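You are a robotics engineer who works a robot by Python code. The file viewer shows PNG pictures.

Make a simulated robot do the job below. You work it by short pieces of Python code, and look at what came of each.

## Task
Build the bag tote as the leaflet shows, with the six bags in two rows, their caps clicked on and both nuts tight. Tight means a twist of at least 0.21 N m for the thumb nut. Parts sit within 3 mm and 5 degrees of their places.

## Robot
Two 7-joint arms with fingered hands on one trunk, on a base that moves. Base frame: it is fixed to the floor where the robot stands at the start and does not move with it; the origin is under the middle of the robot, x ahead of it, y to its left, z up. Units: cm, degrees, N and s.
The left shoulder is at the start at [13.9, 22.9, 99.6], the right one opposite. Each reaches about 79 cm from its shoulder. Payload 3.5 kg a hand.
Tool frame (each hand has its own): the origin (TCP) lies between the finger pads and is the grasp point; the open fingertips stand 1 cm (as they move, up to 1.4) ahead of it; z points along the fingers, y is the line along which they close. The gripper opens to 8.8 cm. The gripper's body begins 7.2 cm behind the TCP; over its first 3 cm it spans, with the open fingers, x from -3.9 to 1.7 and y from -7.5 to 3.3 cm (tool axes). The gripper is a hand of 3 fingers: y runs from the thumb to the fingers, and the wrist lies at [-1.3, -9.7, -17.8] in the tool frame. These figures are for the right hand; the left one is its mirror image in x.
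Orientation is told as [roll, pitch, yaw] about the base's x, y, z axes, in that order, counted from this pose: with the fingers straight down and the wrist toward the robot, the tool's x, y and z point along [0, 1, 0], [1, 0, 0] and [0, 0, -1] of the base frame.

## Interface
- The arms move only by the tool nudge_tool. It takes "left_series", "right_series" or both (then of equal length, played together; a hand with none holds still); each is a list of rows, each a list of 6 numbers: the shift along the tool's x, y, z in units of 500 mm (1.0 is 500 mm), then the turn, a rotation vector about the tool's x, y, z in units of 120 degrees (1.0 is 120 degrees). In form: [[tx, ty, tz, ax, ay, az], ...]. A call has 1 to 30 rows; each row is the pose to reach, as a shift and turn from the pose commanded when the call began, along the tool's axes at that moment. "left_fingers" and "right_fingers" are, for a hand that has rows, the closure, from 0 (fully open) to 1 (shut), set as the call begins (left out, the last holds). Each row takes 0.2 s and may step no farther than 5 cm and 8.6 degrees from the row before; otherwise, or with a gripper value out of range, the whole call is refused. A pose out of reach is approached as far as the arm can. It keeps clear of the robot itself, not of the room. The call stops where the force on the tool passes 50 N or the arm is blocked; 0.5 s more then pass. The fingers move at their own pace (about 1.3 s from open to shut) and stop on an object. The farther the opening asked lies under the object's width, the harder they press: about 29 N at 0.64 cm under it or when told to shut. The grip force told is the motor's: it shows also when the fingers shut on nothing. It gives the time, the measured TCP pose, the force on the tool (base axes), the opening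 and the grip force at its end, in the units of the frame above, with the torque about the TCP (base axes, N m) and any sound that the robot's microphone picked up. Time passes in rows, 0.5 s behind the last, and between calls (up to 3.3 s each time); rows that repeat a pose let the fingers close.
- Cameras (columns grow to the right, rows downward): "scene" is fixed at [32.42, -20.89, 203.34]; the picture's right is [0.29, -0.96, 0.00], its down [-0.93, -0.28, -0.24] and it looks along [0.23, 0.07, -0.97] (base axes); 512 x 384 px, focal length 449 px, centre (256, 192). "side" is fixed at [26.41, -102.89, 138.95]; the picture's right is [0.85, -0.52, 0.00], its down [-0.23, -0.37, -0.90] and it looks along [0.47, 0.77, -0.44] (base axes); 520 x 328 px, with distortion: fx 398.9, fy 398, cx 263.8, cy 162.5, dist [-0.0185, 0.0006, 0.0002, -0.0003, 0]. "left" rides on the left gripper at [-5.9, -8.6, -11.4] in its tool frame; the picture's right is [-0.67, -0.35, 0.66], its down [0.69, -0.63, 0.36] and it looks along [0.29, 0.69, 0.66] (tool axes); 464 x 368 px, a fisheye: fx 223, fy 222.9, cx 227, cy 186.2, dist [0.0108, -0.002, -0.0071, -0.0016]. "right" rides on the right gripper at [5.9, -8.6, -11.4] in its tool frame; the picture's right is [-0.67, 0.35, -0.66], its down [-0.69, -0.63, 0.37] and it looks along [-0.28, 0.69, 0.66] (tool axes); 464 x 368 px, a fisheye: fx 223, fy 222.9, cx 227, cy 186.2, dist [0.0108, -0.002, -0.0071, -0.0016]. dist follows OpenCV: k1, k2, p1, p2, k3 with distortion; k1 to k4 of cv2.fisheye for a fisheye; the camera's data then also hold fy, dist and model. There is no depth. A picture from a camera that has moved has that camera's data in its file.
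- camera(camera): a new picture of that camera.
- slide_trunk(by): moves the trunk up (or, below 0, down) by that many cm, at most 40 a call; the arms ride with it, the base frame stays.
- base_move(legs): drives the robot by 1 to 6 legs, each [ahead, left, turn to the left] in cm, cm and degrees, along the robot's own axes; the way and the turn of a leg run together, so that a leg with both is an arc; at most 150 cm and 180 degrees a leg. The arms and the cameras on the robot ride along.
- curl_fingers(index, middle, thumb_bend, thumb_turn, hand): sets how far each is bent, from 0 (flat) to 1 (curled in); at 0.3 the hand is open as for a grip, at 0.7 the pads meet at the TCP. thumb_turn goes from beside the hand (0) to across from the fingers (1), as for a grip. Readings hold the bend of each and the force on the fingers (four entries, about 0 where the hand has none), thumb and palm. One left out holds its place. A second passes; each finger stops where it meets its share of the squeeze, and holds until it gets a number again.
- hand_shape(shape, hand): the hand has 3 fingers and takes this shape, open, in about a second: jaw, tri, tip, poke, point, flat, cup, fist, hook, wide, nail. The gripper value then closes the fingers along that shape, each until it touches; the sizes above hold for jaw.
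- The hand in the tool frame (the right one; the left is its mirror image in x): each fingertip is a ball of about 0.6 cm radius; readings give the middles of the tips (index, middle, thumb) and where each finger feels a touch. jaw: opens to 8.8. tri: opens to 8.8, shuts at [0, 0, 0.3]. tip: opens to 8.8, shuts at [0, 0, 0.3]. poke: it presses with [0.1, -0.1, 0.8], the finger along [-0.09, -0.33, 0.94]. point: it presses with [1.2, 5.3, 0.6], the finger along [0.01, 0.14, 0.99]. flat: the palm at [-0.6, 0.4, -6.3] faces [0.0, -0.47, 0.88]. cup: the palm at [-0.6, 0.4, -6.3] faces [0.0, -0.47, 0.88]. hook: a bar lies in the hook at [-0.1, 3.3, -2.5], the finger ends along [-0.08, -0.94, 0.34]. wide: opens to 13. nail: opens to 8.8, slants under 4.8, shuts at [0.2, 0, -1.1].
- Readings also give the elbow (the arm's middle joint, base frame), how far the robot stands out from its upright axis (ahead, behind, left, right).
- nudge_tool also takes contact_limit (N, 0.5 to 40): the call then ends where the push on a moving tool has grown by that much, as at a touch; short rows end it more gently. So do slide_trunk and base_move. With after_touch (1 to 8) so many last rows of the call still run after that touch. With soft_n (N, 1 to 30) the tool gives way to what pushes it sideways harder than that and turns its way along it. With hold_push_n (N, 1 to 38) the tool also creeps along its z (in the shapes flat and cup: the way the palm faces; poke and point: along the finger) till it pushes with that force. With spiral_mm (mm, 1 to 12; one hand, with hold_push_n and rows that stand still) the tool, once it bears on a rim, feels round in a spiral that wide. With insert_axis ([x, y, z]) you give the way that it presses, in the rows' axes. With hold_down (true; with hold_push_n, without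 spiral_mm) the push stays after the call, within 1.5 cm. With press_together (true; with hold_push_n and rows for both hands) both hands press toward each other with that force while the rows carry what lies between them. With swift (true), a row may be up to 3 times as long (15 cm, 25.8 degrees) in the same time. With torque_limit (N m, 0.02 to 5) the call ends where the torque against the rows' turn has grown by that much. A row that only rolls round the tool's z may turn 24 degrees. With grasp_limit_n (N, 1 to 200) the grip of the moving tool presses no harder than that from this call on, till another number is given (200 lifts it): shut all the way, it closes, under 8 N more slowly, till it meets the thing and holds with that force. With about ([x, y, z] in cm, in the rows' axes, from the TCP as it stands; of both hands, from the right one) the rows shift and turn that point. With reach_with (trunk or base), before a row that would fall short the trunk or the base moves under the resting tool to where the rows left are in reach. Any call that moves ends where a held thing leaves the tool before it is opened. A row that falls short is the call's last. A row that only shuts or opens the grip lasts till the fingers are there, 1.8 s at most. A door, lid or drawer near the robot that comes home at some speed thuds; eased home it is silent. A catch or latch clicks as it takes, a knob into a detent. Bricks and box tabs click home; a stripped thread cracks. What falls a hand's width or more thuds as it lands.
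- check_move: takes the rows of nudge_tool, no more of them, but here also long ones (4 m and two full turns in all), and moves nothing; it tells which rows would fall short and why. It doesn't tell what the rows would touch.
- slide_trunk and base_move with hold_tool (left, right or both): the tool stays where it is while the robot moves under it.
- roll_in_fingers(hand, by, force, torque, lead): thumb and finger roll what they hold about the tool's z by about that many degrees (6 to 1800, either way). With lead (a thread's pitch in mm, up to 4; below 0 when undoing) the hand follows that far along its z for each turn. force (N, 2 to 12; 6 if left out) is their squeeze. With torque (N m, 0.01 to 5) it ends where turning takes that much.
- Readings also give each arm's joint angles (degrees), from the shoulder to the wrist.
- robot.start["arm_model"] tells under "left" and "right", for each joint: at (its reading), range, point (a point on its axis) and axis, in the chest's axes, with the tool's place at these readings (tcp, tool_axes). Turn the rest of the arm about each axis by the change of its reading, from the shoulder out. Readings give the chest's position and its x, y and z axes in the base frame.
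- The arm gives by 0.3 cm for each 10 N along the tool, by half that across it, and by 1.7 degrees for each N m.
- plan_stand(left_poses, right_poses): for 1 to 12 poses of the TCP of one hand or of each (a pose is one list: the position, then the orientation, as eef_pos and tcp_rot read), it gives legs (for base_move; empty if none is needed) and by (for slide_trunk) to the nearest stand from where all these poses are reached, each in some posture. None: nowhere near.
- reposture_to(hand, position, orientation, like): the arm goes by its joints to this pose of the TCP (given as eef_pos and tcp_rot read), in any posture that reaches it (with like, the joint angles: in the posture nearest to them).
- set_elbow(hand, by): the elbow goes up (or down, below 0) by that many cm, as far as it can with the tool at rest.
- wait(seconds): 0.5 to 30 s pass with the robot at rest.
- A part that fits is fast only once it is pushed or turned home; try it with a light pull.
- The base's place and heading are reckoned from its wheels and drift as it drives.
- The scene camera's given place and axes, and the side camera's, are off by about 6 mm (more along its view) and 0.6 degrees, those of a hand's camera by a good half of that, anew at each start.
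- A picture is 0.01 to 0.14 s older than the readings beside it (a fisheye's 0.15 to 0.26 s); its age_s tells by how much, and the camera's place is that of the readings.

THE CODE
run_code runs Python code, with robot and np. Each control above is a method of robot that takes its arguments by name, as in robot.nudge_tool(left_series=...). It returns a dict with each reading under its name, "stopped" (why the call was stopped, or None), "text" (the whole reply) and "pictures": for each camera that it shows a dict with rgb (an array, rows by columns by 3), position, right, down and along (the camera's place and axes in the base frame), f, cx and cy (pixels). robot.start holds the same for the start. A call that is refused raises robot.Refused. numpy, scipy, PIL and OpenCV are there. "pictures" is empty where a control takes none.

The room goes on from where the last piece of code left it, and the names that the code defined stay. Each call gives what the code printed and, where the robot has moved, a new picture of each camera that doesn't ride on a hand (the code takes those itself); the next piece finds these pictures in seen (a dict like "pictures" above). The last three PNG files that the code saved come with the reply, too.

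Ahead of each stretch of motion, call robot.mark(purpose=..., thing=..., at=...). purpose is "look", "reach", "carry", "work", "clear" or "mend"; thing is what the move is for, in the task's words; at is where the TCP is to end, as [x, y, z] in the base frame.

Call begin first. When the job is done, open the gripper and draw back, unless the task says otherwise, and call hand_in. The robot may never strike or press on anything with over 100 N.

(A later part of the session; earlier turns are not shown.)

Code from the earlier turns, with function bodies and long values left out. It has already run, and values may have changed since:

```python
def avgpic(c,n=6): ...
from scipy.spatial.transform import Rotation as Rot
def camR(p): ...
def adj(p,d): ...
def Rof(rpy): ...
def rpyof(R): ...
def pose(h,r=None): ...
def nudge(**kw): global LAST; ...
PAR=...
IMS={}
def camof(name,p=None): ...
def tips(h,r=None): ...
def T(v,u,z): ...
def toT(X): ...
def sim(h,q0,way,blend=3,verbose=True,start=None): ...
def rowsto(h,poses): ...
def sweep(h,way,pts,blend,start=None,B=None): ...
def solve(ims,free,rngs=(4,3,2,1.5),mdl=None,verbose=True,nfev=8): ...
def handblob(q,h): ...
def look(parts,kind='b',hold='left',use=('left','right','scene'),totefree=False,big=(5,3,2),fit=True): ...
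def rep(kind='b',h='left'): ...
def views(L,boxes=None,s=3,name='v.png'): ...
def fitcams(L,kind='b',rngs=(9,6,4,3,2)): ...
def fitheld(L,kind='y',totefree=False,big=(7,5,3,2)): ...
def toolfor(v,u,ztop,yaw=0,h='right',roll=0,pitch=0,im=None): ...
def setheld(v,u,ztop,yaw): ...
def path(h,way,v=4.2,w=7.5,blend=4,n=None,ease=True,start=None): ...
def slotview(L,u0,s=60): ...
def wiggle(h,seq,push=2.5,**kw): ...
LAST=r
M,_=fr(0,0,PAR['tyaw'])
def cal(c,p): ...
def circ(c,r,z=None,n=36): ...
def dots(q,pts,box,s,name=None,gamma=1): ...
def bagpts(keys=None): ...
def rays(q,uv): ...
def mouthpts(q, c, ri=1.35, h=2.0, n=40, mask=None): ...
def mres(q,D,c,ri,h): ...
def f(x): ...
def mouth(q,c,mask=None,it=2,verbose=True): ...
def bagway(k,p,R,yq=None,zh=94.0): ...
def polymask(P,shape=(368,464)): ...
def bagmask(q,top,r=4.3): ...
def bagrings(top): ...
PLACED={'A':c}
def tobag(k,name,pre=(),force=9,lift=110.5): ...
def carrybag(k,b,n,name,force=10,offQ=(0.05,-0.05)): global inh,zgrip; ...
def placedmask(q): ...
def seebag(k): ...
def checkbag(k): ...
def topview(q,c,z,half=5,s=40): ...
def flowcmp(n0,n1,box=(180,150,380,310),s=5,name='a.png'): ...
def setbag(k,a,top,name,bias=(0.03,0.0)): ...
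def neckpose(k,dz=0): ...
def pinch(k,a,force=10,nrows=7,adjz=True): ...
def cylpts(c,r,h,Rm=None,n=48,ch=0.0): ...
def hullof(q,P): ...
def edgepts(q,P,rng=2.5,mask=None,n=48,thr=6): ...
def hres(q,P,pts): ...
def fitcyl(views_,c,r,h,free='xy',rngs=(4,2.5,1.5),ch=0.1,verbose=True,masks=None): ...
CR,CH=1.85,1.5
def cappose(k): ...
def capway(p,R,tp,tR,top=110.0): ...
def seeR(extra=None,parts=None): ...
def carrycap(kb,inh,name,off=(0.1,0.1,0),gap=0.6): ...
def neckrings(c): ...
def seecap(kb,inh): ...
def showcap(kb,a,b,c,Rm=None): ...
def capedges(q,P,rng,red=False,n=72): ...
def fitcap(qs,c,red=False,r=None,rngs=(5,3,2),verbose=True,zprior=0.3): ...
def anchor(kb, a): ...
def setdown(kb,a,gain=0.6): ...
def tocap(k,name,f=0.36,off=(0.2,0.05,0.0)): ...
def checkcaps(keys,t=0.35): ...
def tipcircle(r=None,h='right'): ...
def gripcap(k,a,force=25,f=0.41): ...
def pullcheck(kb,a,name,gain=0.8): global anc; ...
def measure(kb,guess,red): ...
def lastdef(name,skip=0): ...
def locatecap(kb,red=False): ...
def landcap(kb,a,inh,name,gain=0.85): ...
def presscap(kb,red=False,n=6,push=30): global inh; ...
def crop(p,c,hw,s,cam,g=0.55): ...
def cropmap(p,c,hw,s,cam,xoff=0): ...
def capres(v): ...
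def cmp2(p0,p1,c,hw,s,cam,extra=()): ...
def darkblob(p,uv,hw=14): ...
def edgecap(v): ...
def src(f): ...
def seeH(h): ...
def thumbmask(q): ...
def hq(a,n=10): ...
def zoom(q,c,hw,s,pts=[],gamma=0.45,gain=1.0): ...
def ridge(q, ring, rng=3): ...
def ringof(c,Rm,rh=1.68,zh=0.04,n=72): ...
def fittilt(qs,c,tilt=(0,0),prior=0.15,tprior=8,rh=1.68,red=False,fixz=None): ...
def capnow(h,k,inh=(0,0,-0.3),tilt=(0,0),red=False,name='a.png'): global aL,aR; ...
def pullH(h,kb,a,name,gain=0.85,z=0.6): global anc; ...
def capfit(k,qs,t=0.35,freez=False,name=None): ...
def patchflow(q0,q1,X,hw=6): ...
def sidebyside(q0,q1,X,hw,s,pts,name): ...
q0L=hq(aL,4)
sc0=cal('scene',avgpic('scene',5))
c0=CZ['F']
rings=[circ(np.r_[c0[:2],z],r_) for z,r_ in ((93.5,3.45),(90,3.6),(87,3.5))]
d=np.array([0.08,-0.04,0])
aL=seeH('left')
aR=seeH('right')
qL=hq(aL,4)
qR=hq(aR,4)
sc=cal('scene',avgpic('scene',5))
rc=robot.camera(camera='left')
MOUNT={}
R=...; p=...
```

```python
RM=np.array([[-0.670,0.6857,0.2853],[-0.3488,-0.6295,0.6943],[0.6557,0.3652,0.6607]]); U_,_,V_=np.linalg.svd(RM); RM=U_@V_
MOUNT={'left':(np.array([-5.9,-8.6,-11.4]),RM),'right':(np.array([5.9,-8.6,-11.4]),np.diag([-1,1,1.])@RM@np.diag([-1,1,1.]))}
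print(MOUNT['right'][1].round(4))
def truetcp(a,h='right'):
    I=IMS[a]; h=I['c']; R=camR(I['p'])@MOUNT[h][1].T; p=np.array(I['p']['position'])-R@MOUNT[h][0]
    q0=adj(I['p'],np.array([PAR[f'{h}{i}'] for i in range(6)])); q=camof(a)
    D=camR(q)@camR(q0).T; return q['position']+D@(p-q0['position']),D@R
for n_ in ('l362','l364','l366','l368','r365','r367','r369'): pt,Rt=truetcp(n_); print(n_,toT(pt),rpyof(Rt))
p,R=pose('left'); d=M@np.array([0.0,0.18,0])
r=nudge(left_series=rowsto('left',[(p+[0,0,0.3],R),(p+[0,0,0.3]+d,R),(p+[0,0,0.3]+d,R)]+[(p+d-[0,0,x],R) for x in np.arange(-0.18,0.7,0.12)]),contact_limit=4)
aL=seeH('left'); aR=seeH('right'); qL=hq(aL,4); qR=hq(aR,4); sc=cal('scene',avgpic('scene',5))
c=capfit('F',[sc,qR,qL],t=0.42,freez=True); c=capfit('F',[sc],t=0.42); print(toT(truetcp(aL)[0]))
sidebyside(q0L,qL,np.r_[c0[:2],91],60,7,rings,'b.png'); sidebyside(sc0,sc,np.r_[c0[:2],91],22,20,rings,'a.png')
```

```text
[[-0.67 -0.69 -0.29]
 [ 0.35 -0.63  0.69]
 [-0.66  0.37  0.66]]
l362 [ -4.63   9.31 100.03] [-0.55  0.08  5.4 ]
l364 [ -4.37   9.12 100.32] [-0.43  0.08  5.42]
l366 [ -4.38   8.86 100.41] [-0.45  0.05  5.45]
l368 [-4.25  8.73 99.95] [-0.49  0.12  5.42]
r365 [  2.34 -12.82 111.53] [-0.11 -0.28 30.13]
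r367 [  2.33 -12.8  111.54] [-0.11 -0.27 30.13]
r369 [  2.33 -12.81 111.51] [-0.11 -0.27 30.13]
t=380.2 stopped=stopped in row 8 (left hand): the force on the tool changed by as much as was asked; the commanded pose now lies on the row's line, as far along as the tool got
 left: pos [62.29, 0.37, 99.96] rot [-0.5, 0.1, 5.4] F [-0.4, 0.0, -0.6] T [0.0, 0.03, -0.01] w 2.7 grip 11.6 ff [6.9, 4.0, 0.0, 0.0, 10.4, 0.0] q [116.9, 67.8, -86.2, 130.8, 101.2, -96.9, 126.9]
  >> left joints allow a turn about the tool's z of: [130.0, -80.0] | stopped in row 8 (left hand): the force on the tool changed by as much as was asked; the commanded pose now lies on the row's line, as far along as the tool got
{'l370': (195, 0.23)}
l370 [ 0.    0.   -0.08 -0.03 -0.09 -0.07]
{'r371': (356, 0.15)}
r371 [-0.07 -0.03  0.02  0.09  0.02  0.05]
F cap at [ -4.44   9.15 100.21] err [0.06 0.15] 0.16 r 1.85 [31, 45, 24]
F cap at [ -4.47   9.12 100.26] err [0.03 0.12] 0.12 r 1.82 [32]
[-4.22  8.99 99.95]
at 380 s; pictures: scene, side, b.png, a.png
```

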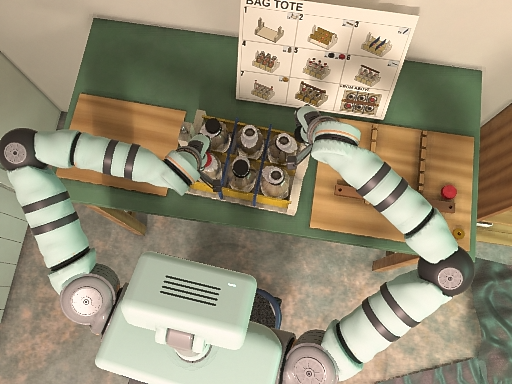

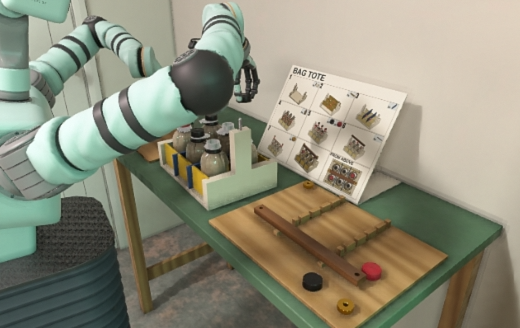

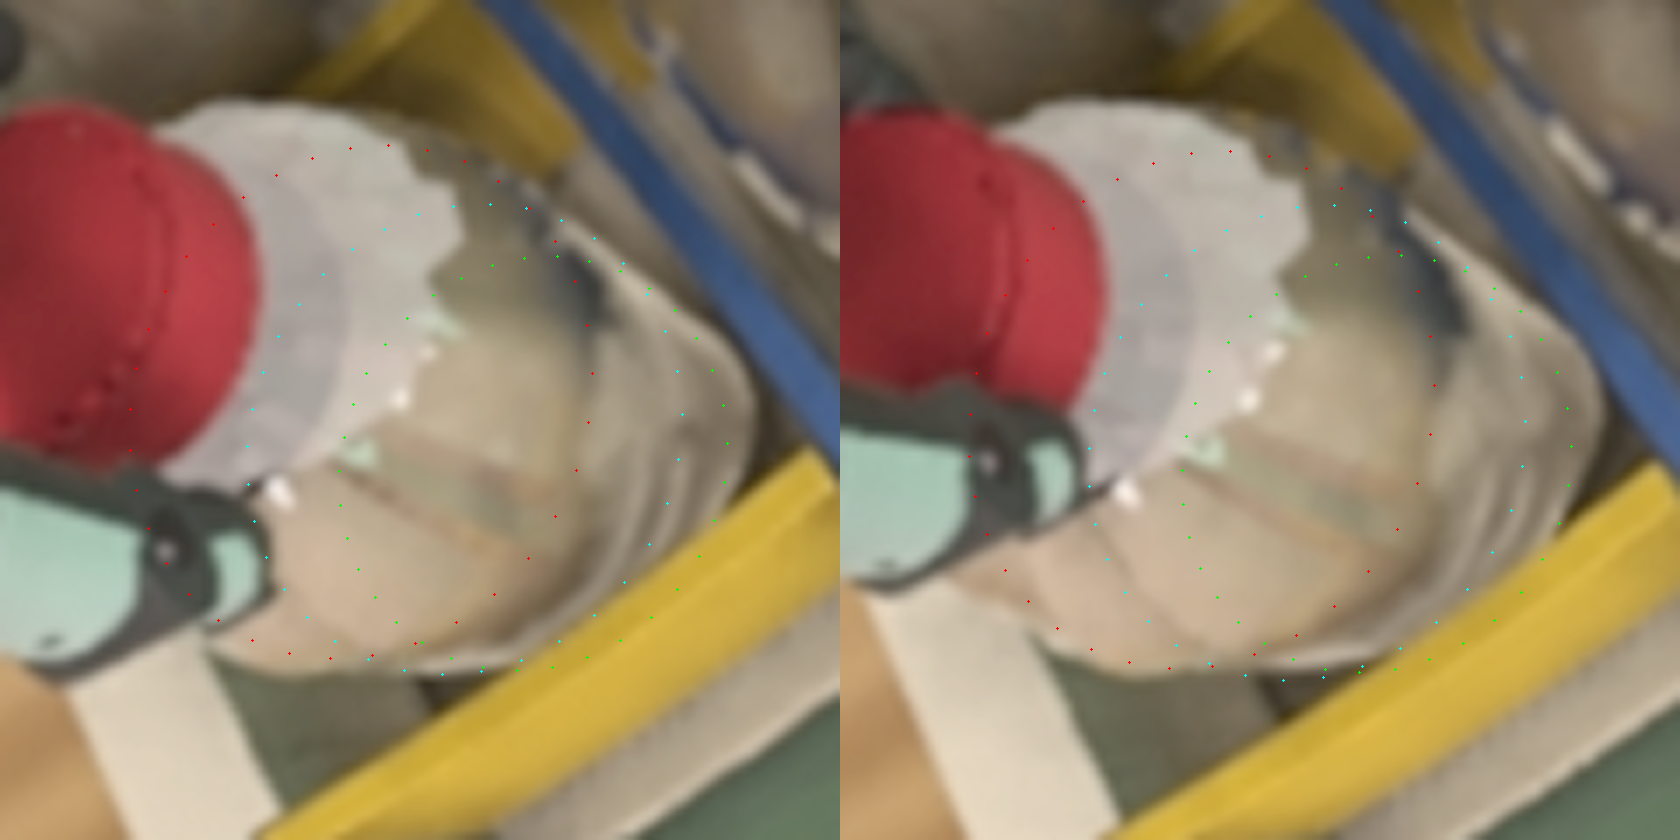

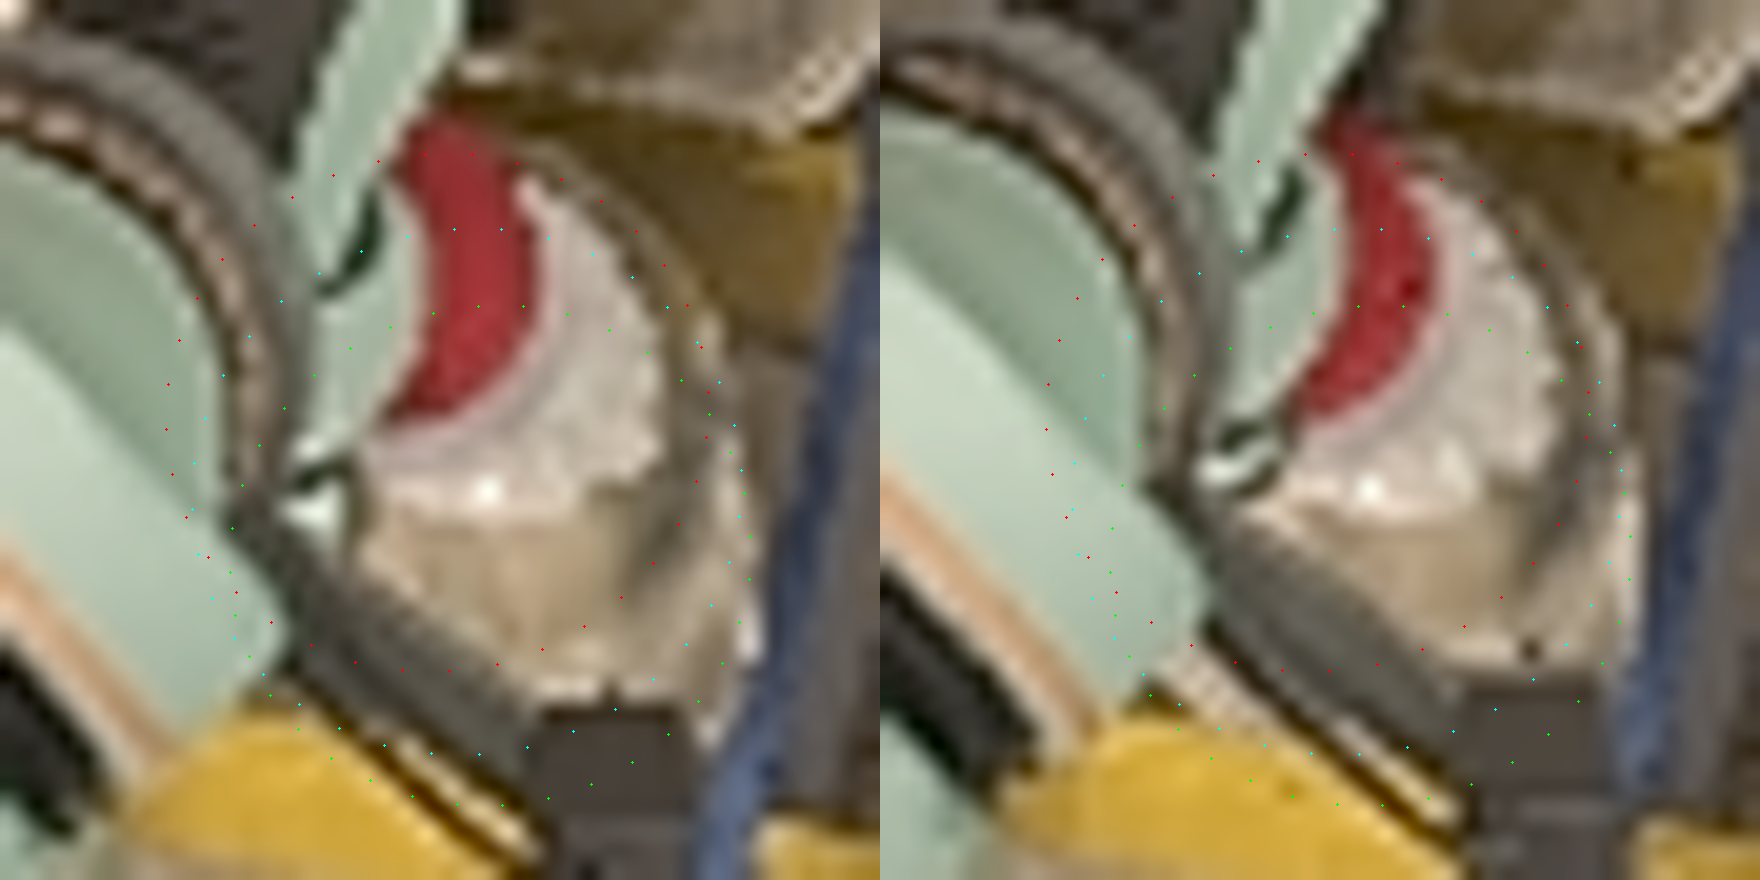

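```python
PLACED['F']=T(-4.45,9.08,99.84)
qR=hq(aR,5); c=mouth(qR,PLACED['C']); print(toT(c)); c_=mouth(hq(aL,5),PLACED['C']); print(toT(c_)); c__=mouth(sc,PLACED['C']); print(toT(c__))
def both(L,Rr,**kw):
    n=max(len(L),len(Rr)); L=L+[L[-1]]*(n-len(L)); Rr=Rr+[Rr[-1]]*(n-len(Rr)); return nudge(left_series=L,right_series=Rr,**kw)
Z6=[0.0]*6
p,R=pose('left'); wl=[(np.r_[p[:2],111.5],R),(np.array([66,19,113.]),Rof([0,0,-30]))]
sim('left',LAST['left_joint angles'],wl,blend=5); sweep('left',wl,tips('left')-[0,0,0.6],5)
pr,Rr=pose('right'); inh=np.array([0.18,0.0,-0.25]); tR=Rof([0,0,30]); tp=PLACED['C']+[0,0,0.6+CH]-tR@inh
wr=[(np.r_[tp[:2],110.5],tR),(tp,tR)]
sim('right',LAST['right_joint angles'],wr,blend=5); sweep('right',wr,cylpts(pr+Rr@inh,CR,CH,n=12),5)
L=[Z6]*2+path('left',wl,blend=5); Rr_=[Z6]*7+path('right',wr,blend=5,v=3.5); Rr_+=[Rr_[-1]]; print(len(L),len(Rr_))
robot.mark(purpose='carry',thing='black cap for the back middle bag',at=list(tp-[0,0,1.7]))
r=both(L,Rr_,left_fingers=0.38)
print(r['right_fingertips'],r.get('right_touch'),tipcircle())
x=capnow('right','C',inh,(0,0))
```

```text
mouth [71.8  -8.16 99.84] n 40 med res 0.16
[ 4.74 -0.16 99.84]
mouth [71.67 -8.79 99.84] n 40 med res 0.78
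[ 4.57 -0.79 99.84]
mouth [71.83 -8.21 99.84] n 40 med res 0.16
[ 4.77 -0.21 99.84]
[107.  98. -68. 104. 135. -85.  30.] elbow [ 34.56  38.39 120.96] min clear [26.9 19.9 14.7 13.9] margin 14
held clearance [ 3.3  3.3  3.3  3.5  4.2  4.5  4.4  4.4  4.3  4.3  4.3  4.3  4.7  5.4  6.4  7.4  8.6  9.8 11.  12.3] {'knuckle': 2.5, 'palm': 5.8, 'flange': 10.1, 'wrist': 14.5, 'cam': 14.8}
[118.  42. -86.  93. 101. -69.  72.] elbow [ 52.75 -40.72 121.79] min clear [20.8 15.4 13.6 12.7] margin 45
held clearance [ 3.8  4.5  5.4  6.5  7.8  9.  10.1 10.9 11.4 11.5 11.4 10.8  9.4  8. ] {'knuckle': 9.6, 'palm': 9.6, 'flange': 8.6, 'wrist': 11.1, 'cam': 13.3}
14 18
t=385.6 stopped=None
 left: pos [66.06, 18.79, 113.01] rot [0.0, -0.1, -29.9] F [0.2, 0.5, -0.2] T [-0.01, 0.02, -0.03] w 5.52 grip 0.0 ff [0.1, 0.1, 0.0, 0.1, 0.0, 0.0] q [106.4, 97.5, -66.1, 104.4, 134.5, -84.7, 30.7]
 right: pos [71.86, -8.34, 101.79] rot [-0.2, -0.2, 30.1] F [-0.1, 0.5, -0.3] T [-0.01, 0.01, 0.02] w 2.92 grip 4.8 ff [4.1, 1.4, 0.0, 0.1, 4.8, 0.1] q [117.1, 42.4, -84.6, 92.9, 100.2, -69.9, 71.6]
  >> left joints allow a turn about the tool's z of: [40.0, -130.0] | right joints allow a turn about the tool's z of: [80.0, -100.0]
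[[0.51, 2.11, 0.47], [-0.91, 1.84, 0.34], [-0.02, -2.29, 0.3]] [[0.53, 1.69, 0.31], [-0.63, 1.62, 0.29], [-0.04, -1.75, 0.2]] [ 0.19 -0.08  2.22]
{'l372': (211, 0.17)}
l372 [-0.03  0.28 -0.08 -0.03  0.02  0.12]
{'r373': (215, 0.21)}
r373 [-0.16 -0.03 -0.05  0.2   0.14 -0.02]
n [20, 42] [11, 18] res 0.25
tcp [ 0.06 -0.03  1.82] [-0.13 -0.37 30.23] top [-0.06  0.14  2.17] bottom [0.01 0.23 0.68] tilt about v,u [ 3.54 -2.71] in tool [ 0.2  -0.03 -0.35]
at 386 s; pictures: scene, side, a.png
```

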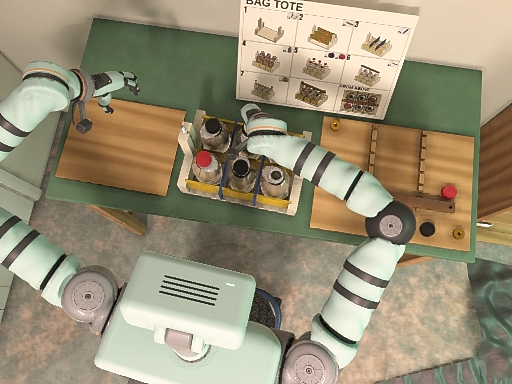

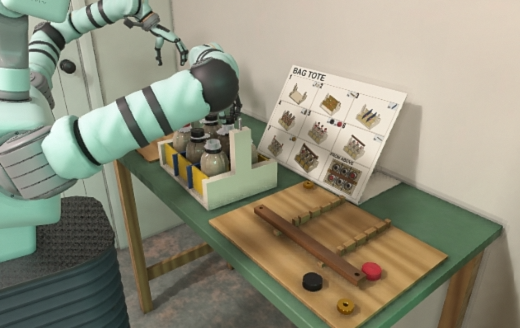

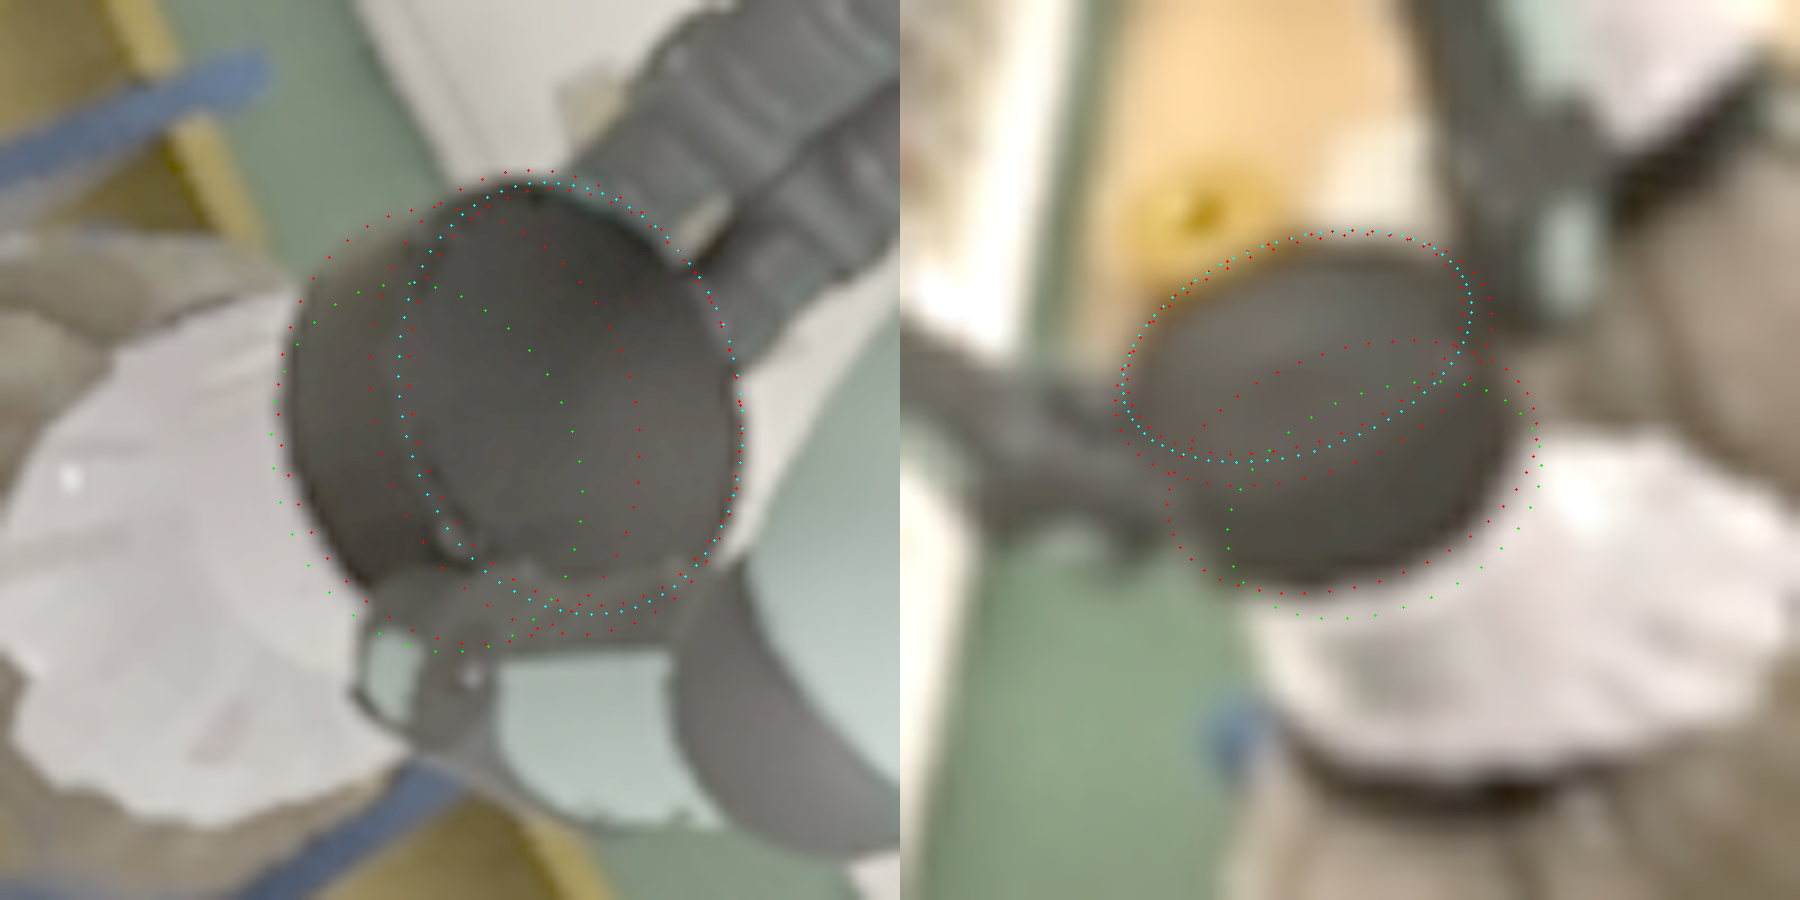

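```python
def landH(h,k,x,a,name,aim=(0,0),tg=0.7,gain=0.9,lim=3,lift=0.0):
    p,R=pose(h); pt,Rt=truetcp(a); Rm=Rot.from_rotvec(M@np.radians([x[3],x[4],0])); b=x[:3]-Rm.as_matrix()[:,2]*CH
    D=Rot.from_rotvec(-tg*Rm.as_rotvec()).as_matrix(); d=PLACED[k]+M@np.r_[aim,0]-b; gap=-d[2]; d[2]=0
    tp=p+(b+D@(pt-b)-pt)+d*gain; tR=D@R; print('shift',M.T@d,'gap',round(gap,2))
    robot.mark(purpose='work',thing=name,at=list(tp-[0,0,gap+1.1]))
    rows=([((p+tp)/2+[0,0,lift],R),(tp+[0,0,lift],tR)] if lift else [])+[(tp-[0,0,z],tR) for z in np.arange(0.0,max(gap,0)+1.6,0.15)]
    r=nudge(**{h+'_series':rowsto(h,rows)},contact_limit=lim); print(r[h+'_fingertips'],tipcircle(h=h)); return r
r=landH('right','C',x,aR,'black cap on the back middle bag',aim=(-0.06,0.05))
x=capnow('right','C',(0.2,-0.03,-0.35),(0,0))
```

```text
shift [-0.07 -0.18  0.  ] gap 0.68
t=387.6 stopped=stopped in row 7 (right hand): the force on the tool changed by as much as was asked; the commanded pose now lies on the row's line, as far along as the tool got
 right: pos [71.79, -8.52, 101.15] rot [-1.6, 2.5, 30.1] F [-0.3, -0.4, 1.1] T [0.0, 0.0, -0.01] w 3.0 grip 6.1 ff [4.4, 1.7, 0.0, 0.1, 5.9, 0.1] q [118.5, 41.0, -86.5, 90.8, 103.6, -71.1, 70.0]
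  >> right joints allow a turn about the tool's z of: [80.0, -100.0] | stopped in row 7 (right hand): the force on the tool changed by as much as was asked; the commanded pose now lies on the row's line, as far along as the tool got
[[0.51, 2.11, 0.47], [-0.91, 1.84, 0.34], [0.03, -2.32, 0.21]] [ 0.19 -0.1   2.23]
{'l374': (202, 0.16)}
l374 [ 0.01  0.2  -0.07 -0.01  0.02  0.11]
{'r375': (233, 0.19)}
r375 [-0.05  0.02  0.17  0.18  0.09  0.06]
n [21, 36] [9, 25] res 0.2
tcp [ 0.02 -0.25  1.25] [-1.45  2.3  30.15] top [-0.06 -0.15  1.69] bottom [-0.14 -0.01  0.19] tilt about v,u [5.23 3.22] in tool [ 0.12 -0.05 -0.44]
at 388 s; pictures: scene, side, a.png
```

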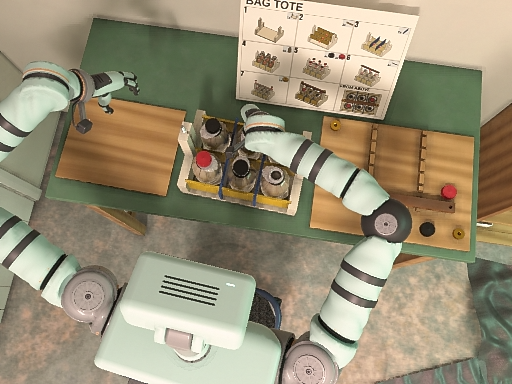

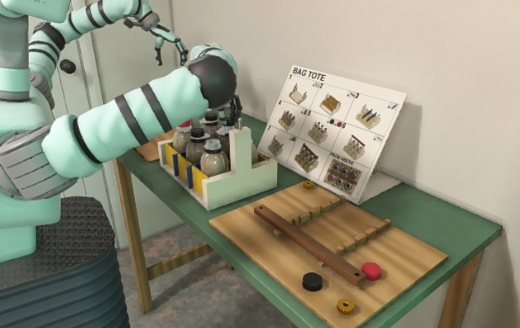

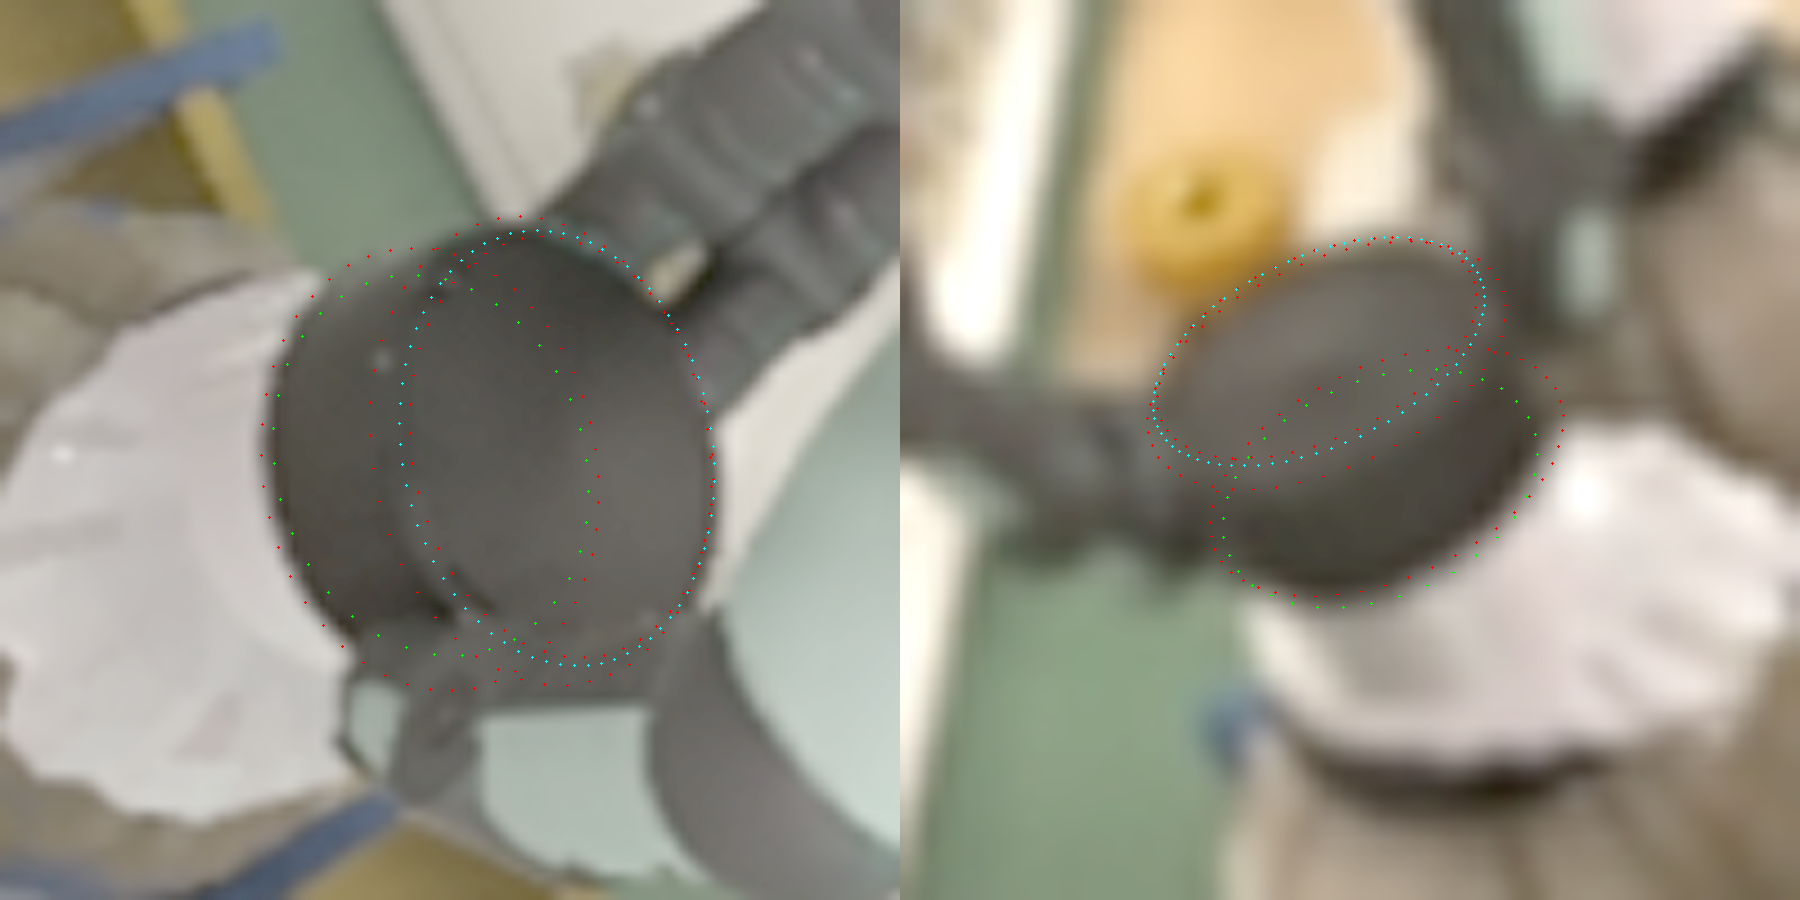

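```python
def hookH(h,x,amount=0.18,lim=3,extra=(0,0)):
    p,R=pose(h); hi=np.array([-x[4],x[3]]); hi/=np.linalg.norm(hi); d=M@np.r_[hi*amount+extra,0]; print('toward',hi)
    rows=[(p+[0,0,0.08]+d*0.5,R),(p+[0,0,0.08]+d,R)]+[(p+d-[0,0,z],R) for z in np.arange(0.0,1.7,0.15)]
    r=nudge(**{h+'_series':rowsto(h,rows)},contact_limit=lim); print(r[h+'_fingertips'],tipcircle(h=h)); return r
r=hookH('right',x,0.17,extra=(0.02,0))
x=capnow('right','C',(0.15,-0.05,-0.44),(2,0))
```

```text
toward [-0.52  0.85]
t=390.7 stopped=stopped in row 13 (right hand): the force on the tool changed by as much as was asked; the commanded pose now lies on the row's line, as far along as the tool got
 right: pos [71.65, -8.43, 100.1] rot [-1.5, 2.4, 30.1] F [0.5, 0.2, 1.8] T [0.04, -0.03, 0.02] w 2.93 grip 6.4 ff [5.2, 1.4, 0.0, 0.0, 6.5, 0.0] q [117.5, 40.6, -87.0, 91.5, 101.5, -70.2, 71.1]
  >> right joints allow a turn about the tool's z of: [80.0, -100.0] | heard: snap | stopped in row 13 (right hand): the force on the tool changed by as much as was asked; the commanded pose now lies on the row's line, as far along as the tool got
[[0.51, 2.11, 0.47], [-0.9, 1.82, 0.15], [0.03, -2.32, 0.21]] [ 0.23 -0.1   2.23]
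{'l376': (195, 0.16)}
l376 [-0.01  0.19 -0.07 -0.03  0.02  0.1 ]
{'r377': (209, 0.2)}
r377 [-0.1  -0.05  0.19  0.19  0.09  0.01]
n [19, 43] [15, 19] res 0.22
tcp [-0.05 -0.11  0.08] [-1.42  2.16 30.14] top [-0.2   0.04  0.49] bottom [-0.16  0.15 -1.  ] tilt about v,u [ 4.12 -1.41] in tool [ 0.19 -0.09 -0.41]
at 391 s; pictures: scene, side, a.png
```

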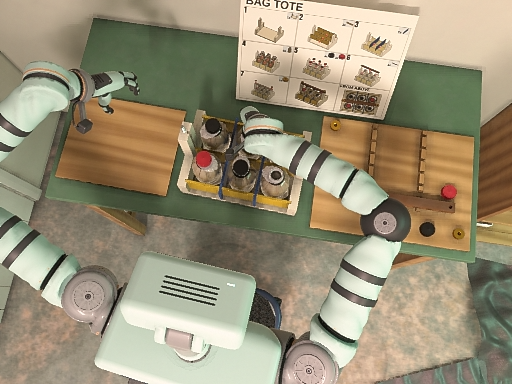

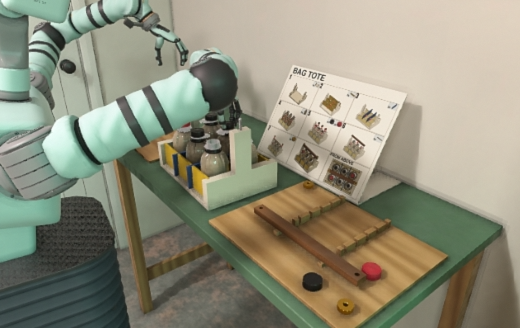

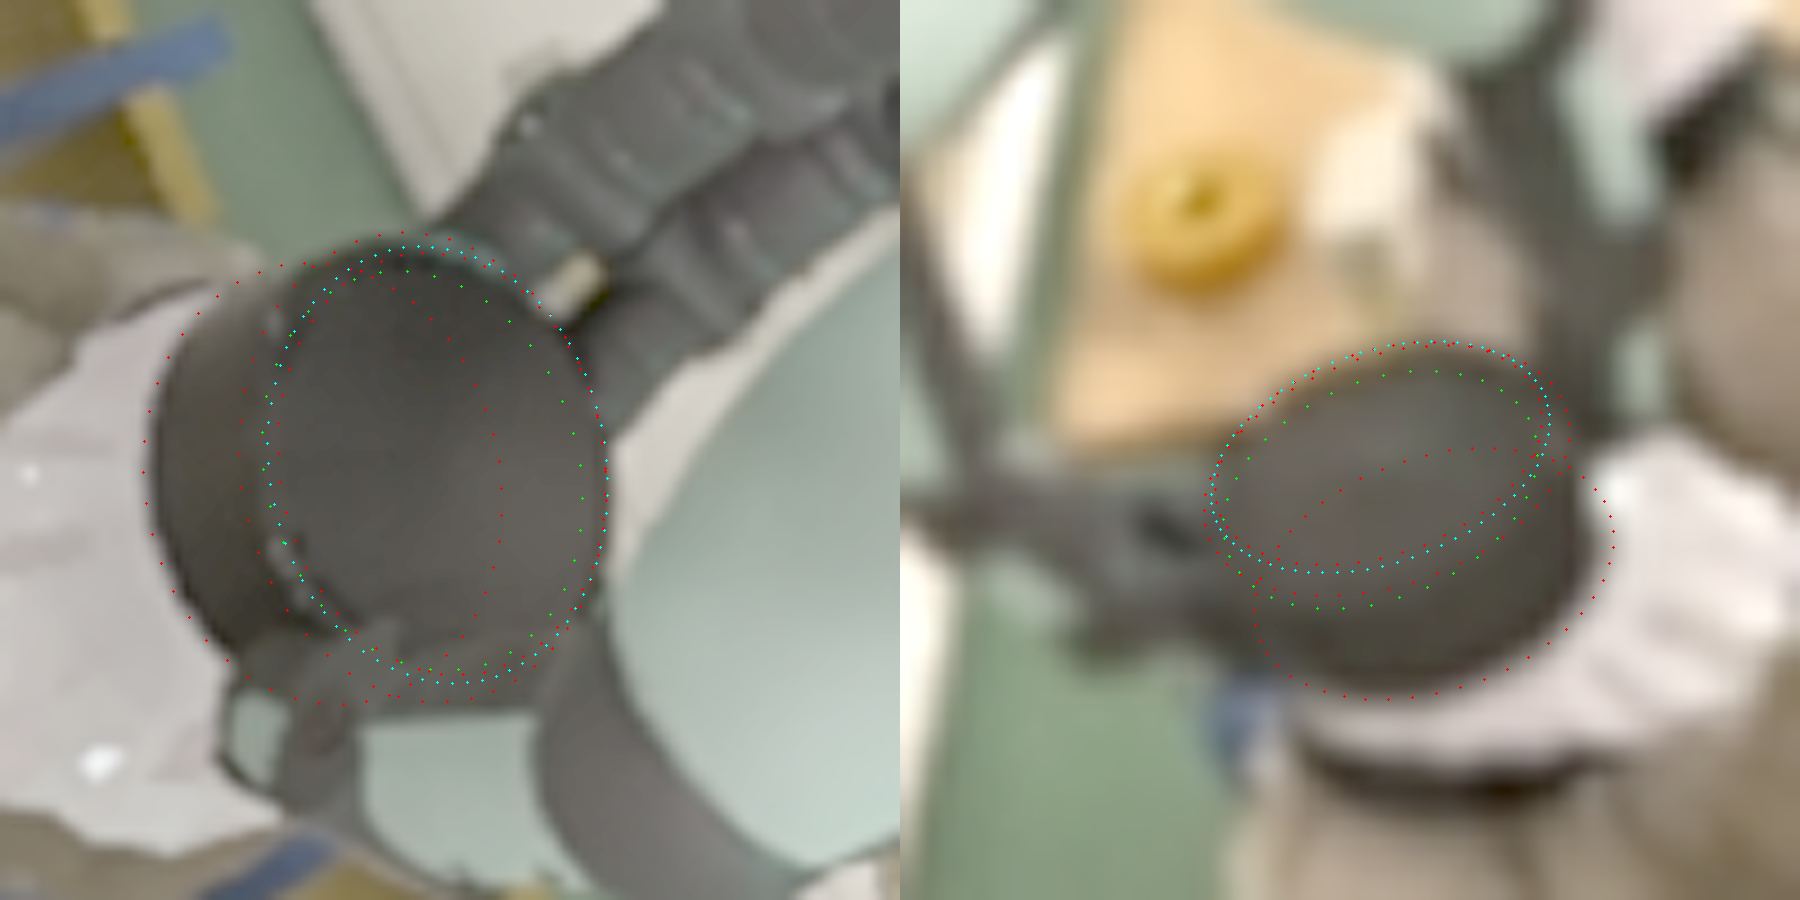

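```python
def pressH(h,name,lim=8,g=13):
    p,R=pose(h); robot.mark(purpose='work',thing=name,at=list(p-[0,0,0.25]))
    r=nudge(**{h+'_series':rowsto(h,[(p-[0,0,z],R) for z in np.arange(0.1,0.95,0.12)])},contact_limit=lim,grasp_limit_n=g); print(r[h+'_fingertips'],tipcircle(h=h))
pressH('right','black cap on the back middle bag')
aL=seeH('left'); aR=seeH('right'); q0L=hq(aL,4); q0R=hq(aR,4); sc0=cal('scene',avgpic('scene',5))
cb=capfit('C',[q0R,q0L],t=0.42,freez=True); tb=truetcp(aR)[0]
a=pullH('right','C',aR,'black cap on the back middle bag',gain=0.8,z=0.55)
aL=seeH('left'); aR=a; qL=hq(aL,4); qR=hq(aR,4); sc=cal('scene',avgpic('scene',5))
ca=capfit('C',[qR,qL],t=0.7,freez=True); print('cap moved',M.T@(ca-cb),'tcp moved',M.T@(truetcp(aR)[0]-tb))
c0=PLACED['C']; rings=[circ(np.r_[c0[:2],z],r_) for z,r_ in ((93.5,3.45),(90,3.6),(87,3.5))]
sidebyside(q0R,qR,np.r_[c0[:2],92],70,6,rings,'b.png'); sidebyside(q0L,qL,np.r_[c0[:2],93],44,10,rings,'a.png')
```

```text
t=392.4 stopped=stopped in row 6 (right hand): the force on the tool changed by as much as was asked; the commanded pose now lies on the row's line, as far along as the tool got
 right: pos [71.71, -8.3, 99.93] rot [-1.2, 2.5, 30.1] F [-0.3, 0.5, 2.0] T [0.05, -0.08, 0.01] w 2.85 grip 12.7 ff [9.3, 3.1, 0.1, 0.0, 12.5, 0.0] q [117.3, 40.6, -86.9, 91.4, 101.6, -70.1, 71.0]
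  >> right joints allow a turn about the tool's z of: [80.0, -100.0] | stopped in row 6 (right hand): the force on the tool changed by as much as was asked; the commanded pose now lies on the row's line, as far along as the tool got
[[0.37, 1.96, 0.25], [-0.87, 1.84, 0.33], [0.05, -2.19, 0.17]] [-0.06 -0.09  2.1 ]
{'l378': (190, 0.14)}
l378 [-0.01  0.2  -0.02 -0.04  0.04  0.11]
{'r379': (210, 0.2)}
r379 [-0.09 -0.06  0.2   0.19  0.09  0.01]
C cap at [  4.68  -0.14 100.25] err [ 0.18 -0.14] 0.22 r 1.89 [31, 42]
t=394.3 stopped=None
 right: pos [71.57, -8.35, 100.38] rot [-1.3, 2.6, 30.1] F [-0.7, -0.2, -2.3] T [0.01, -0.03, 0.02] w 2.73 grip 12.8 ff [8.9, 2.7, 0.1, 0.1, 11.7, 0.0] q [117.9, 40.6, -86.8, 91.6, 102.3, -70.8, 71.3]
  >> right joints allow a turn about the tool's z of: [80.0, -100.0]
mean force [0.29, 0.02, -2.31]
{'r380': (220, 0.2)}
r380 [-0.04 -0.07  0.01  0.13  0.08  0.1 ]
neck [  4.57  -0.01 100.25] foot [ 4.54 -0.04 86.55] [ 0.16 -0.04  2.15]
{'l381': (200, 0.16)}
l381 [-0.    0.19 -0.09 -0.01  0.02  0.11]
C cap at [  4.62  -0.1  100.42] err [ 0.12 -0.1 ] 0.16 r 1.88 [25, 43]
cap moved [-0.06  0.04  0.17] tcp moved [-0.19  0.2   0.41]
at 394 s; pictures: scene, side, b.png, a.png
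```

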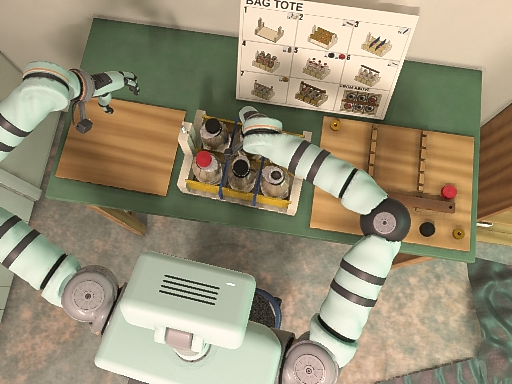

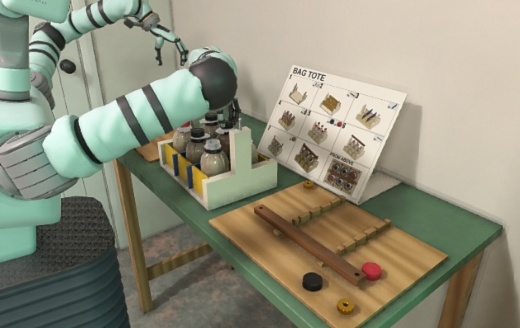

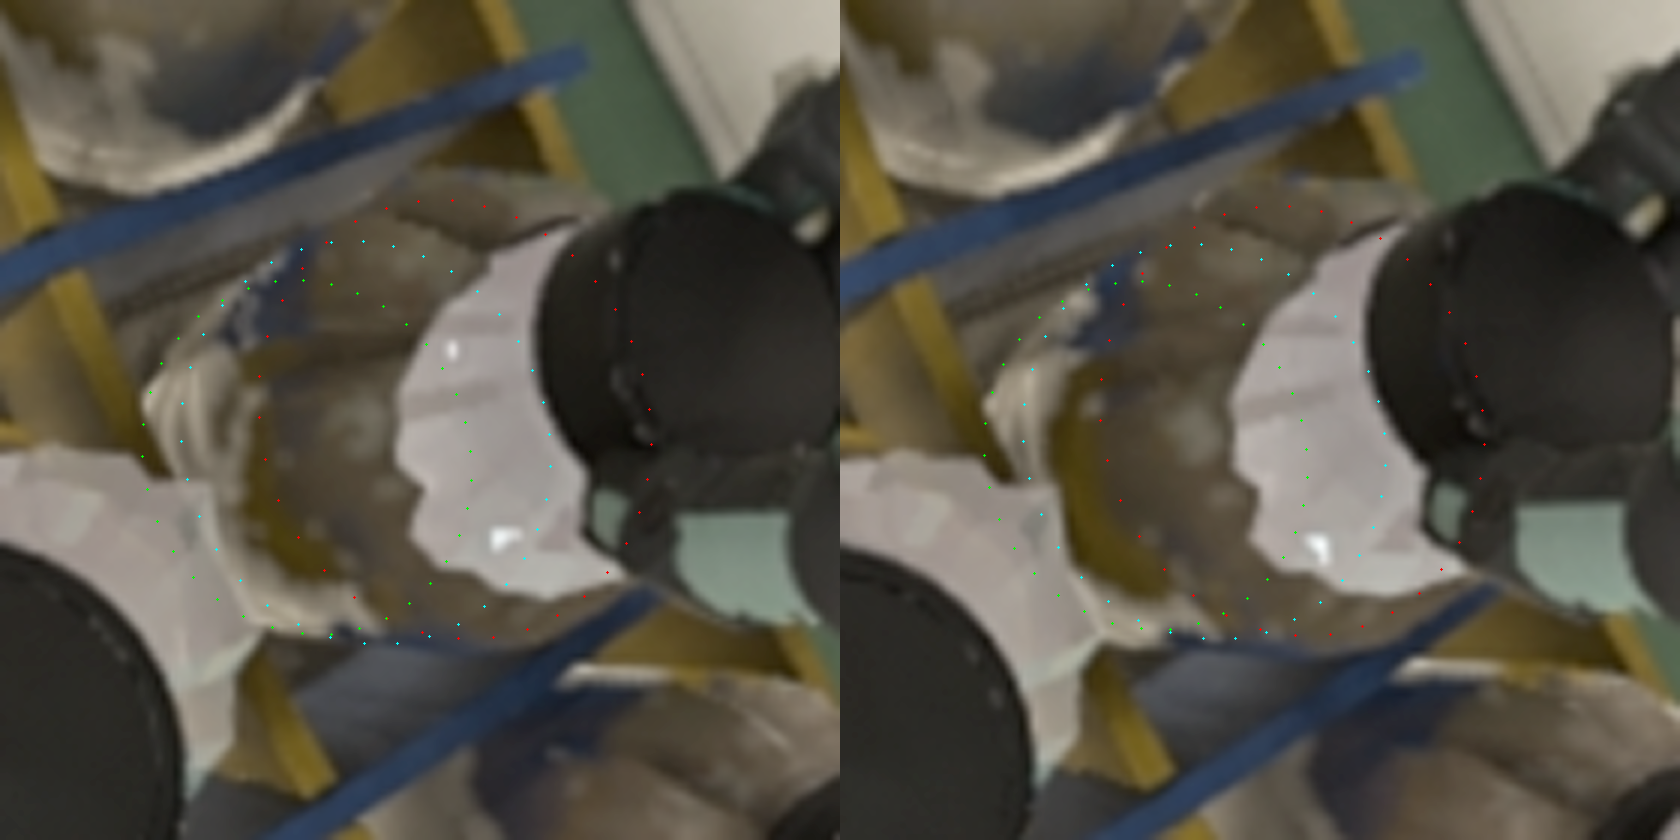

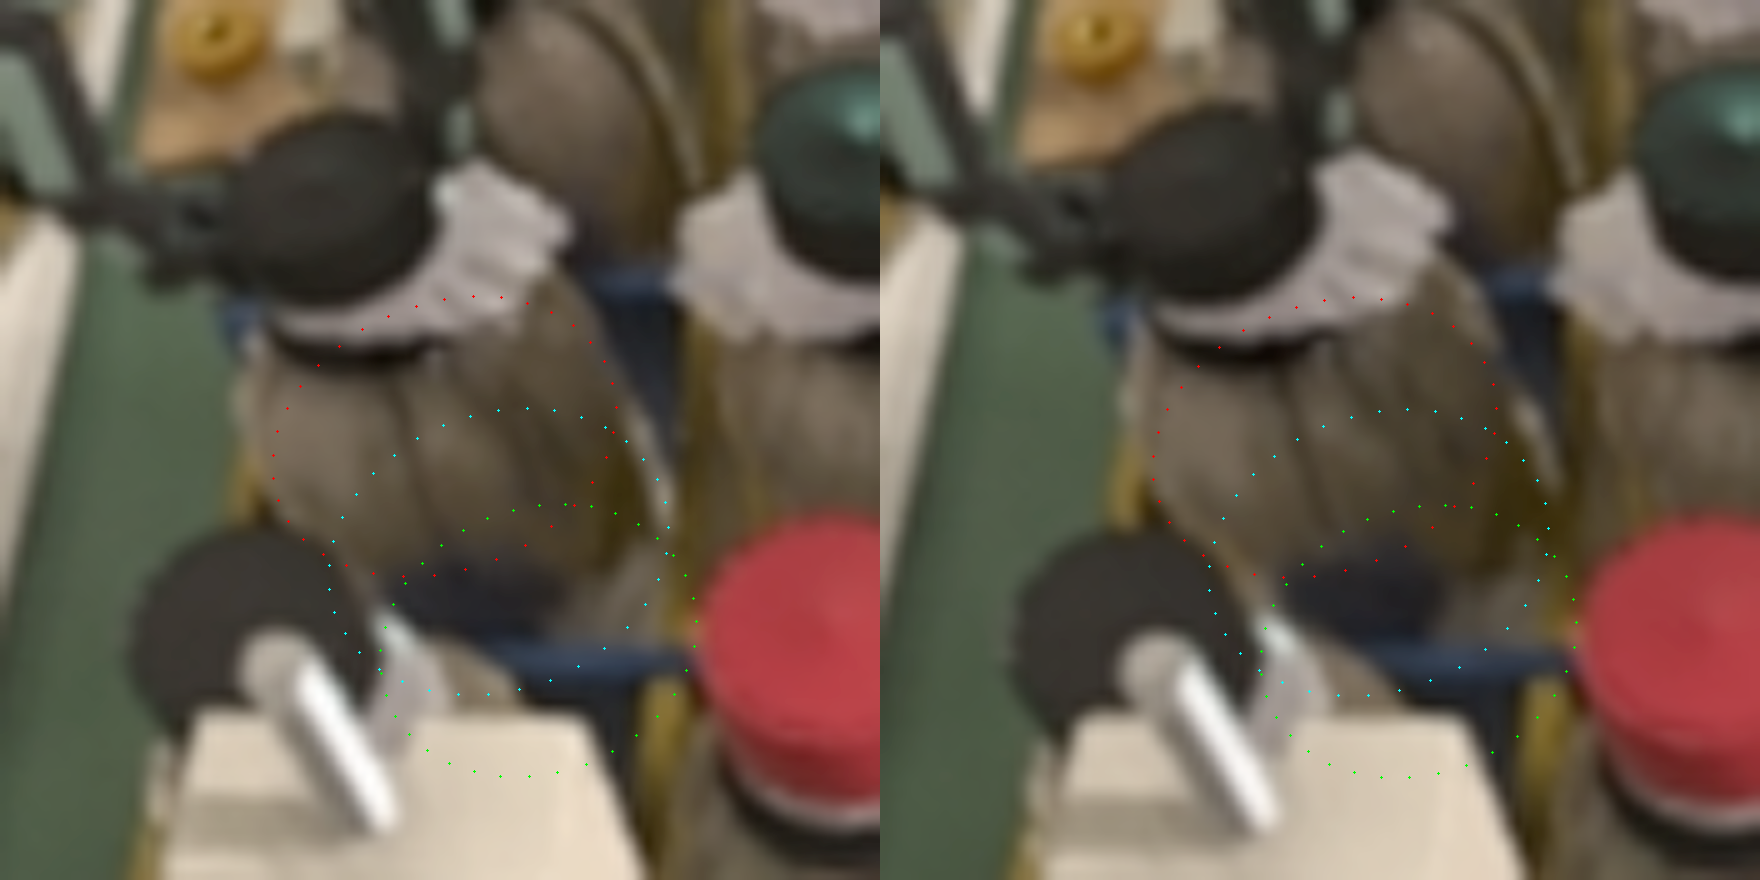

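```python
p,R=pose('right'); d=M@np.array([-0.13,0.17,0])
robot.mark(purpose='carry',thing='back middle bag',at=list(p+d-[0,0,0.4]))
r=nudge(right_series=rowsto('right',[(p+[0,0,0.1]+d*0.5,R),(p+[0,0,0.1]+d,R),(p+[0,0,0.1]+d,R)]+[(p+d-[0,0,z],R) for z in np.arange(0.0,1.0,0.12)]),contact_limit=5)
aL=seeH('left'); aR=seeH('right'); qL=hq(aL,4); qR=hq(aR,4)
ca=capfit('C',[qR,qL],t=0.42,freez=True); print('cap moved',M.T@(ca-cb),'tcp moved',M.T@(truetcp(aR)[0]-tb))
sidebyside(q0R,qR,np.r_[c0[:2],92],70,6,rings,'b.png'); sidebyside(q0L,qL,np.r_[c0[:2],93],44,10,rings,'a.png')
```

```text
t=396.8 stopped=stopped in row 10 (right hand): the force on the tool changed by as much as was asked; the commanded pose now lies on the row's line, as far along as the tool got
 right: pos [71.55, -8.09, 100.02] rot [-1.3, 2.6, 30.1] F [0.0, -0.8, 1.6] T [0.01, 0.01, -0.02] w 2.73 grip 12.9 ff [8.7, 3.2, 0.0, 0.0, 12.3, 0.0] q [117.7, 40.2, -86.8, 91.6, 101.9, -70.7, 71.7]
  >> right joints allow a turn about the tool's z of: [80.0, -100.0] | stopped in row 10 (right hand): the force on the tool changed by as much as was asked; the commanded pose now lies on the row's line, as far along as the tool got
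{'l382': (192, 0.13)}
l382 [ 0.    0.2  -0.06 -0.03  0.03  0.11]
{'r383': (226, 0.19)}
r383 [-0.14  0.    0.08  0.24  0.16  0.04]
C cap at [  4.57   0.02 100.21] err [0.07 0.02] 0.08 r 1.91 [26, 39]
cap moved [-0.1   0.15 -0.03] tcp moved [-0.27  0.31  0.15]
at 397 s; pictures: scene, side, b.png, a.png
```

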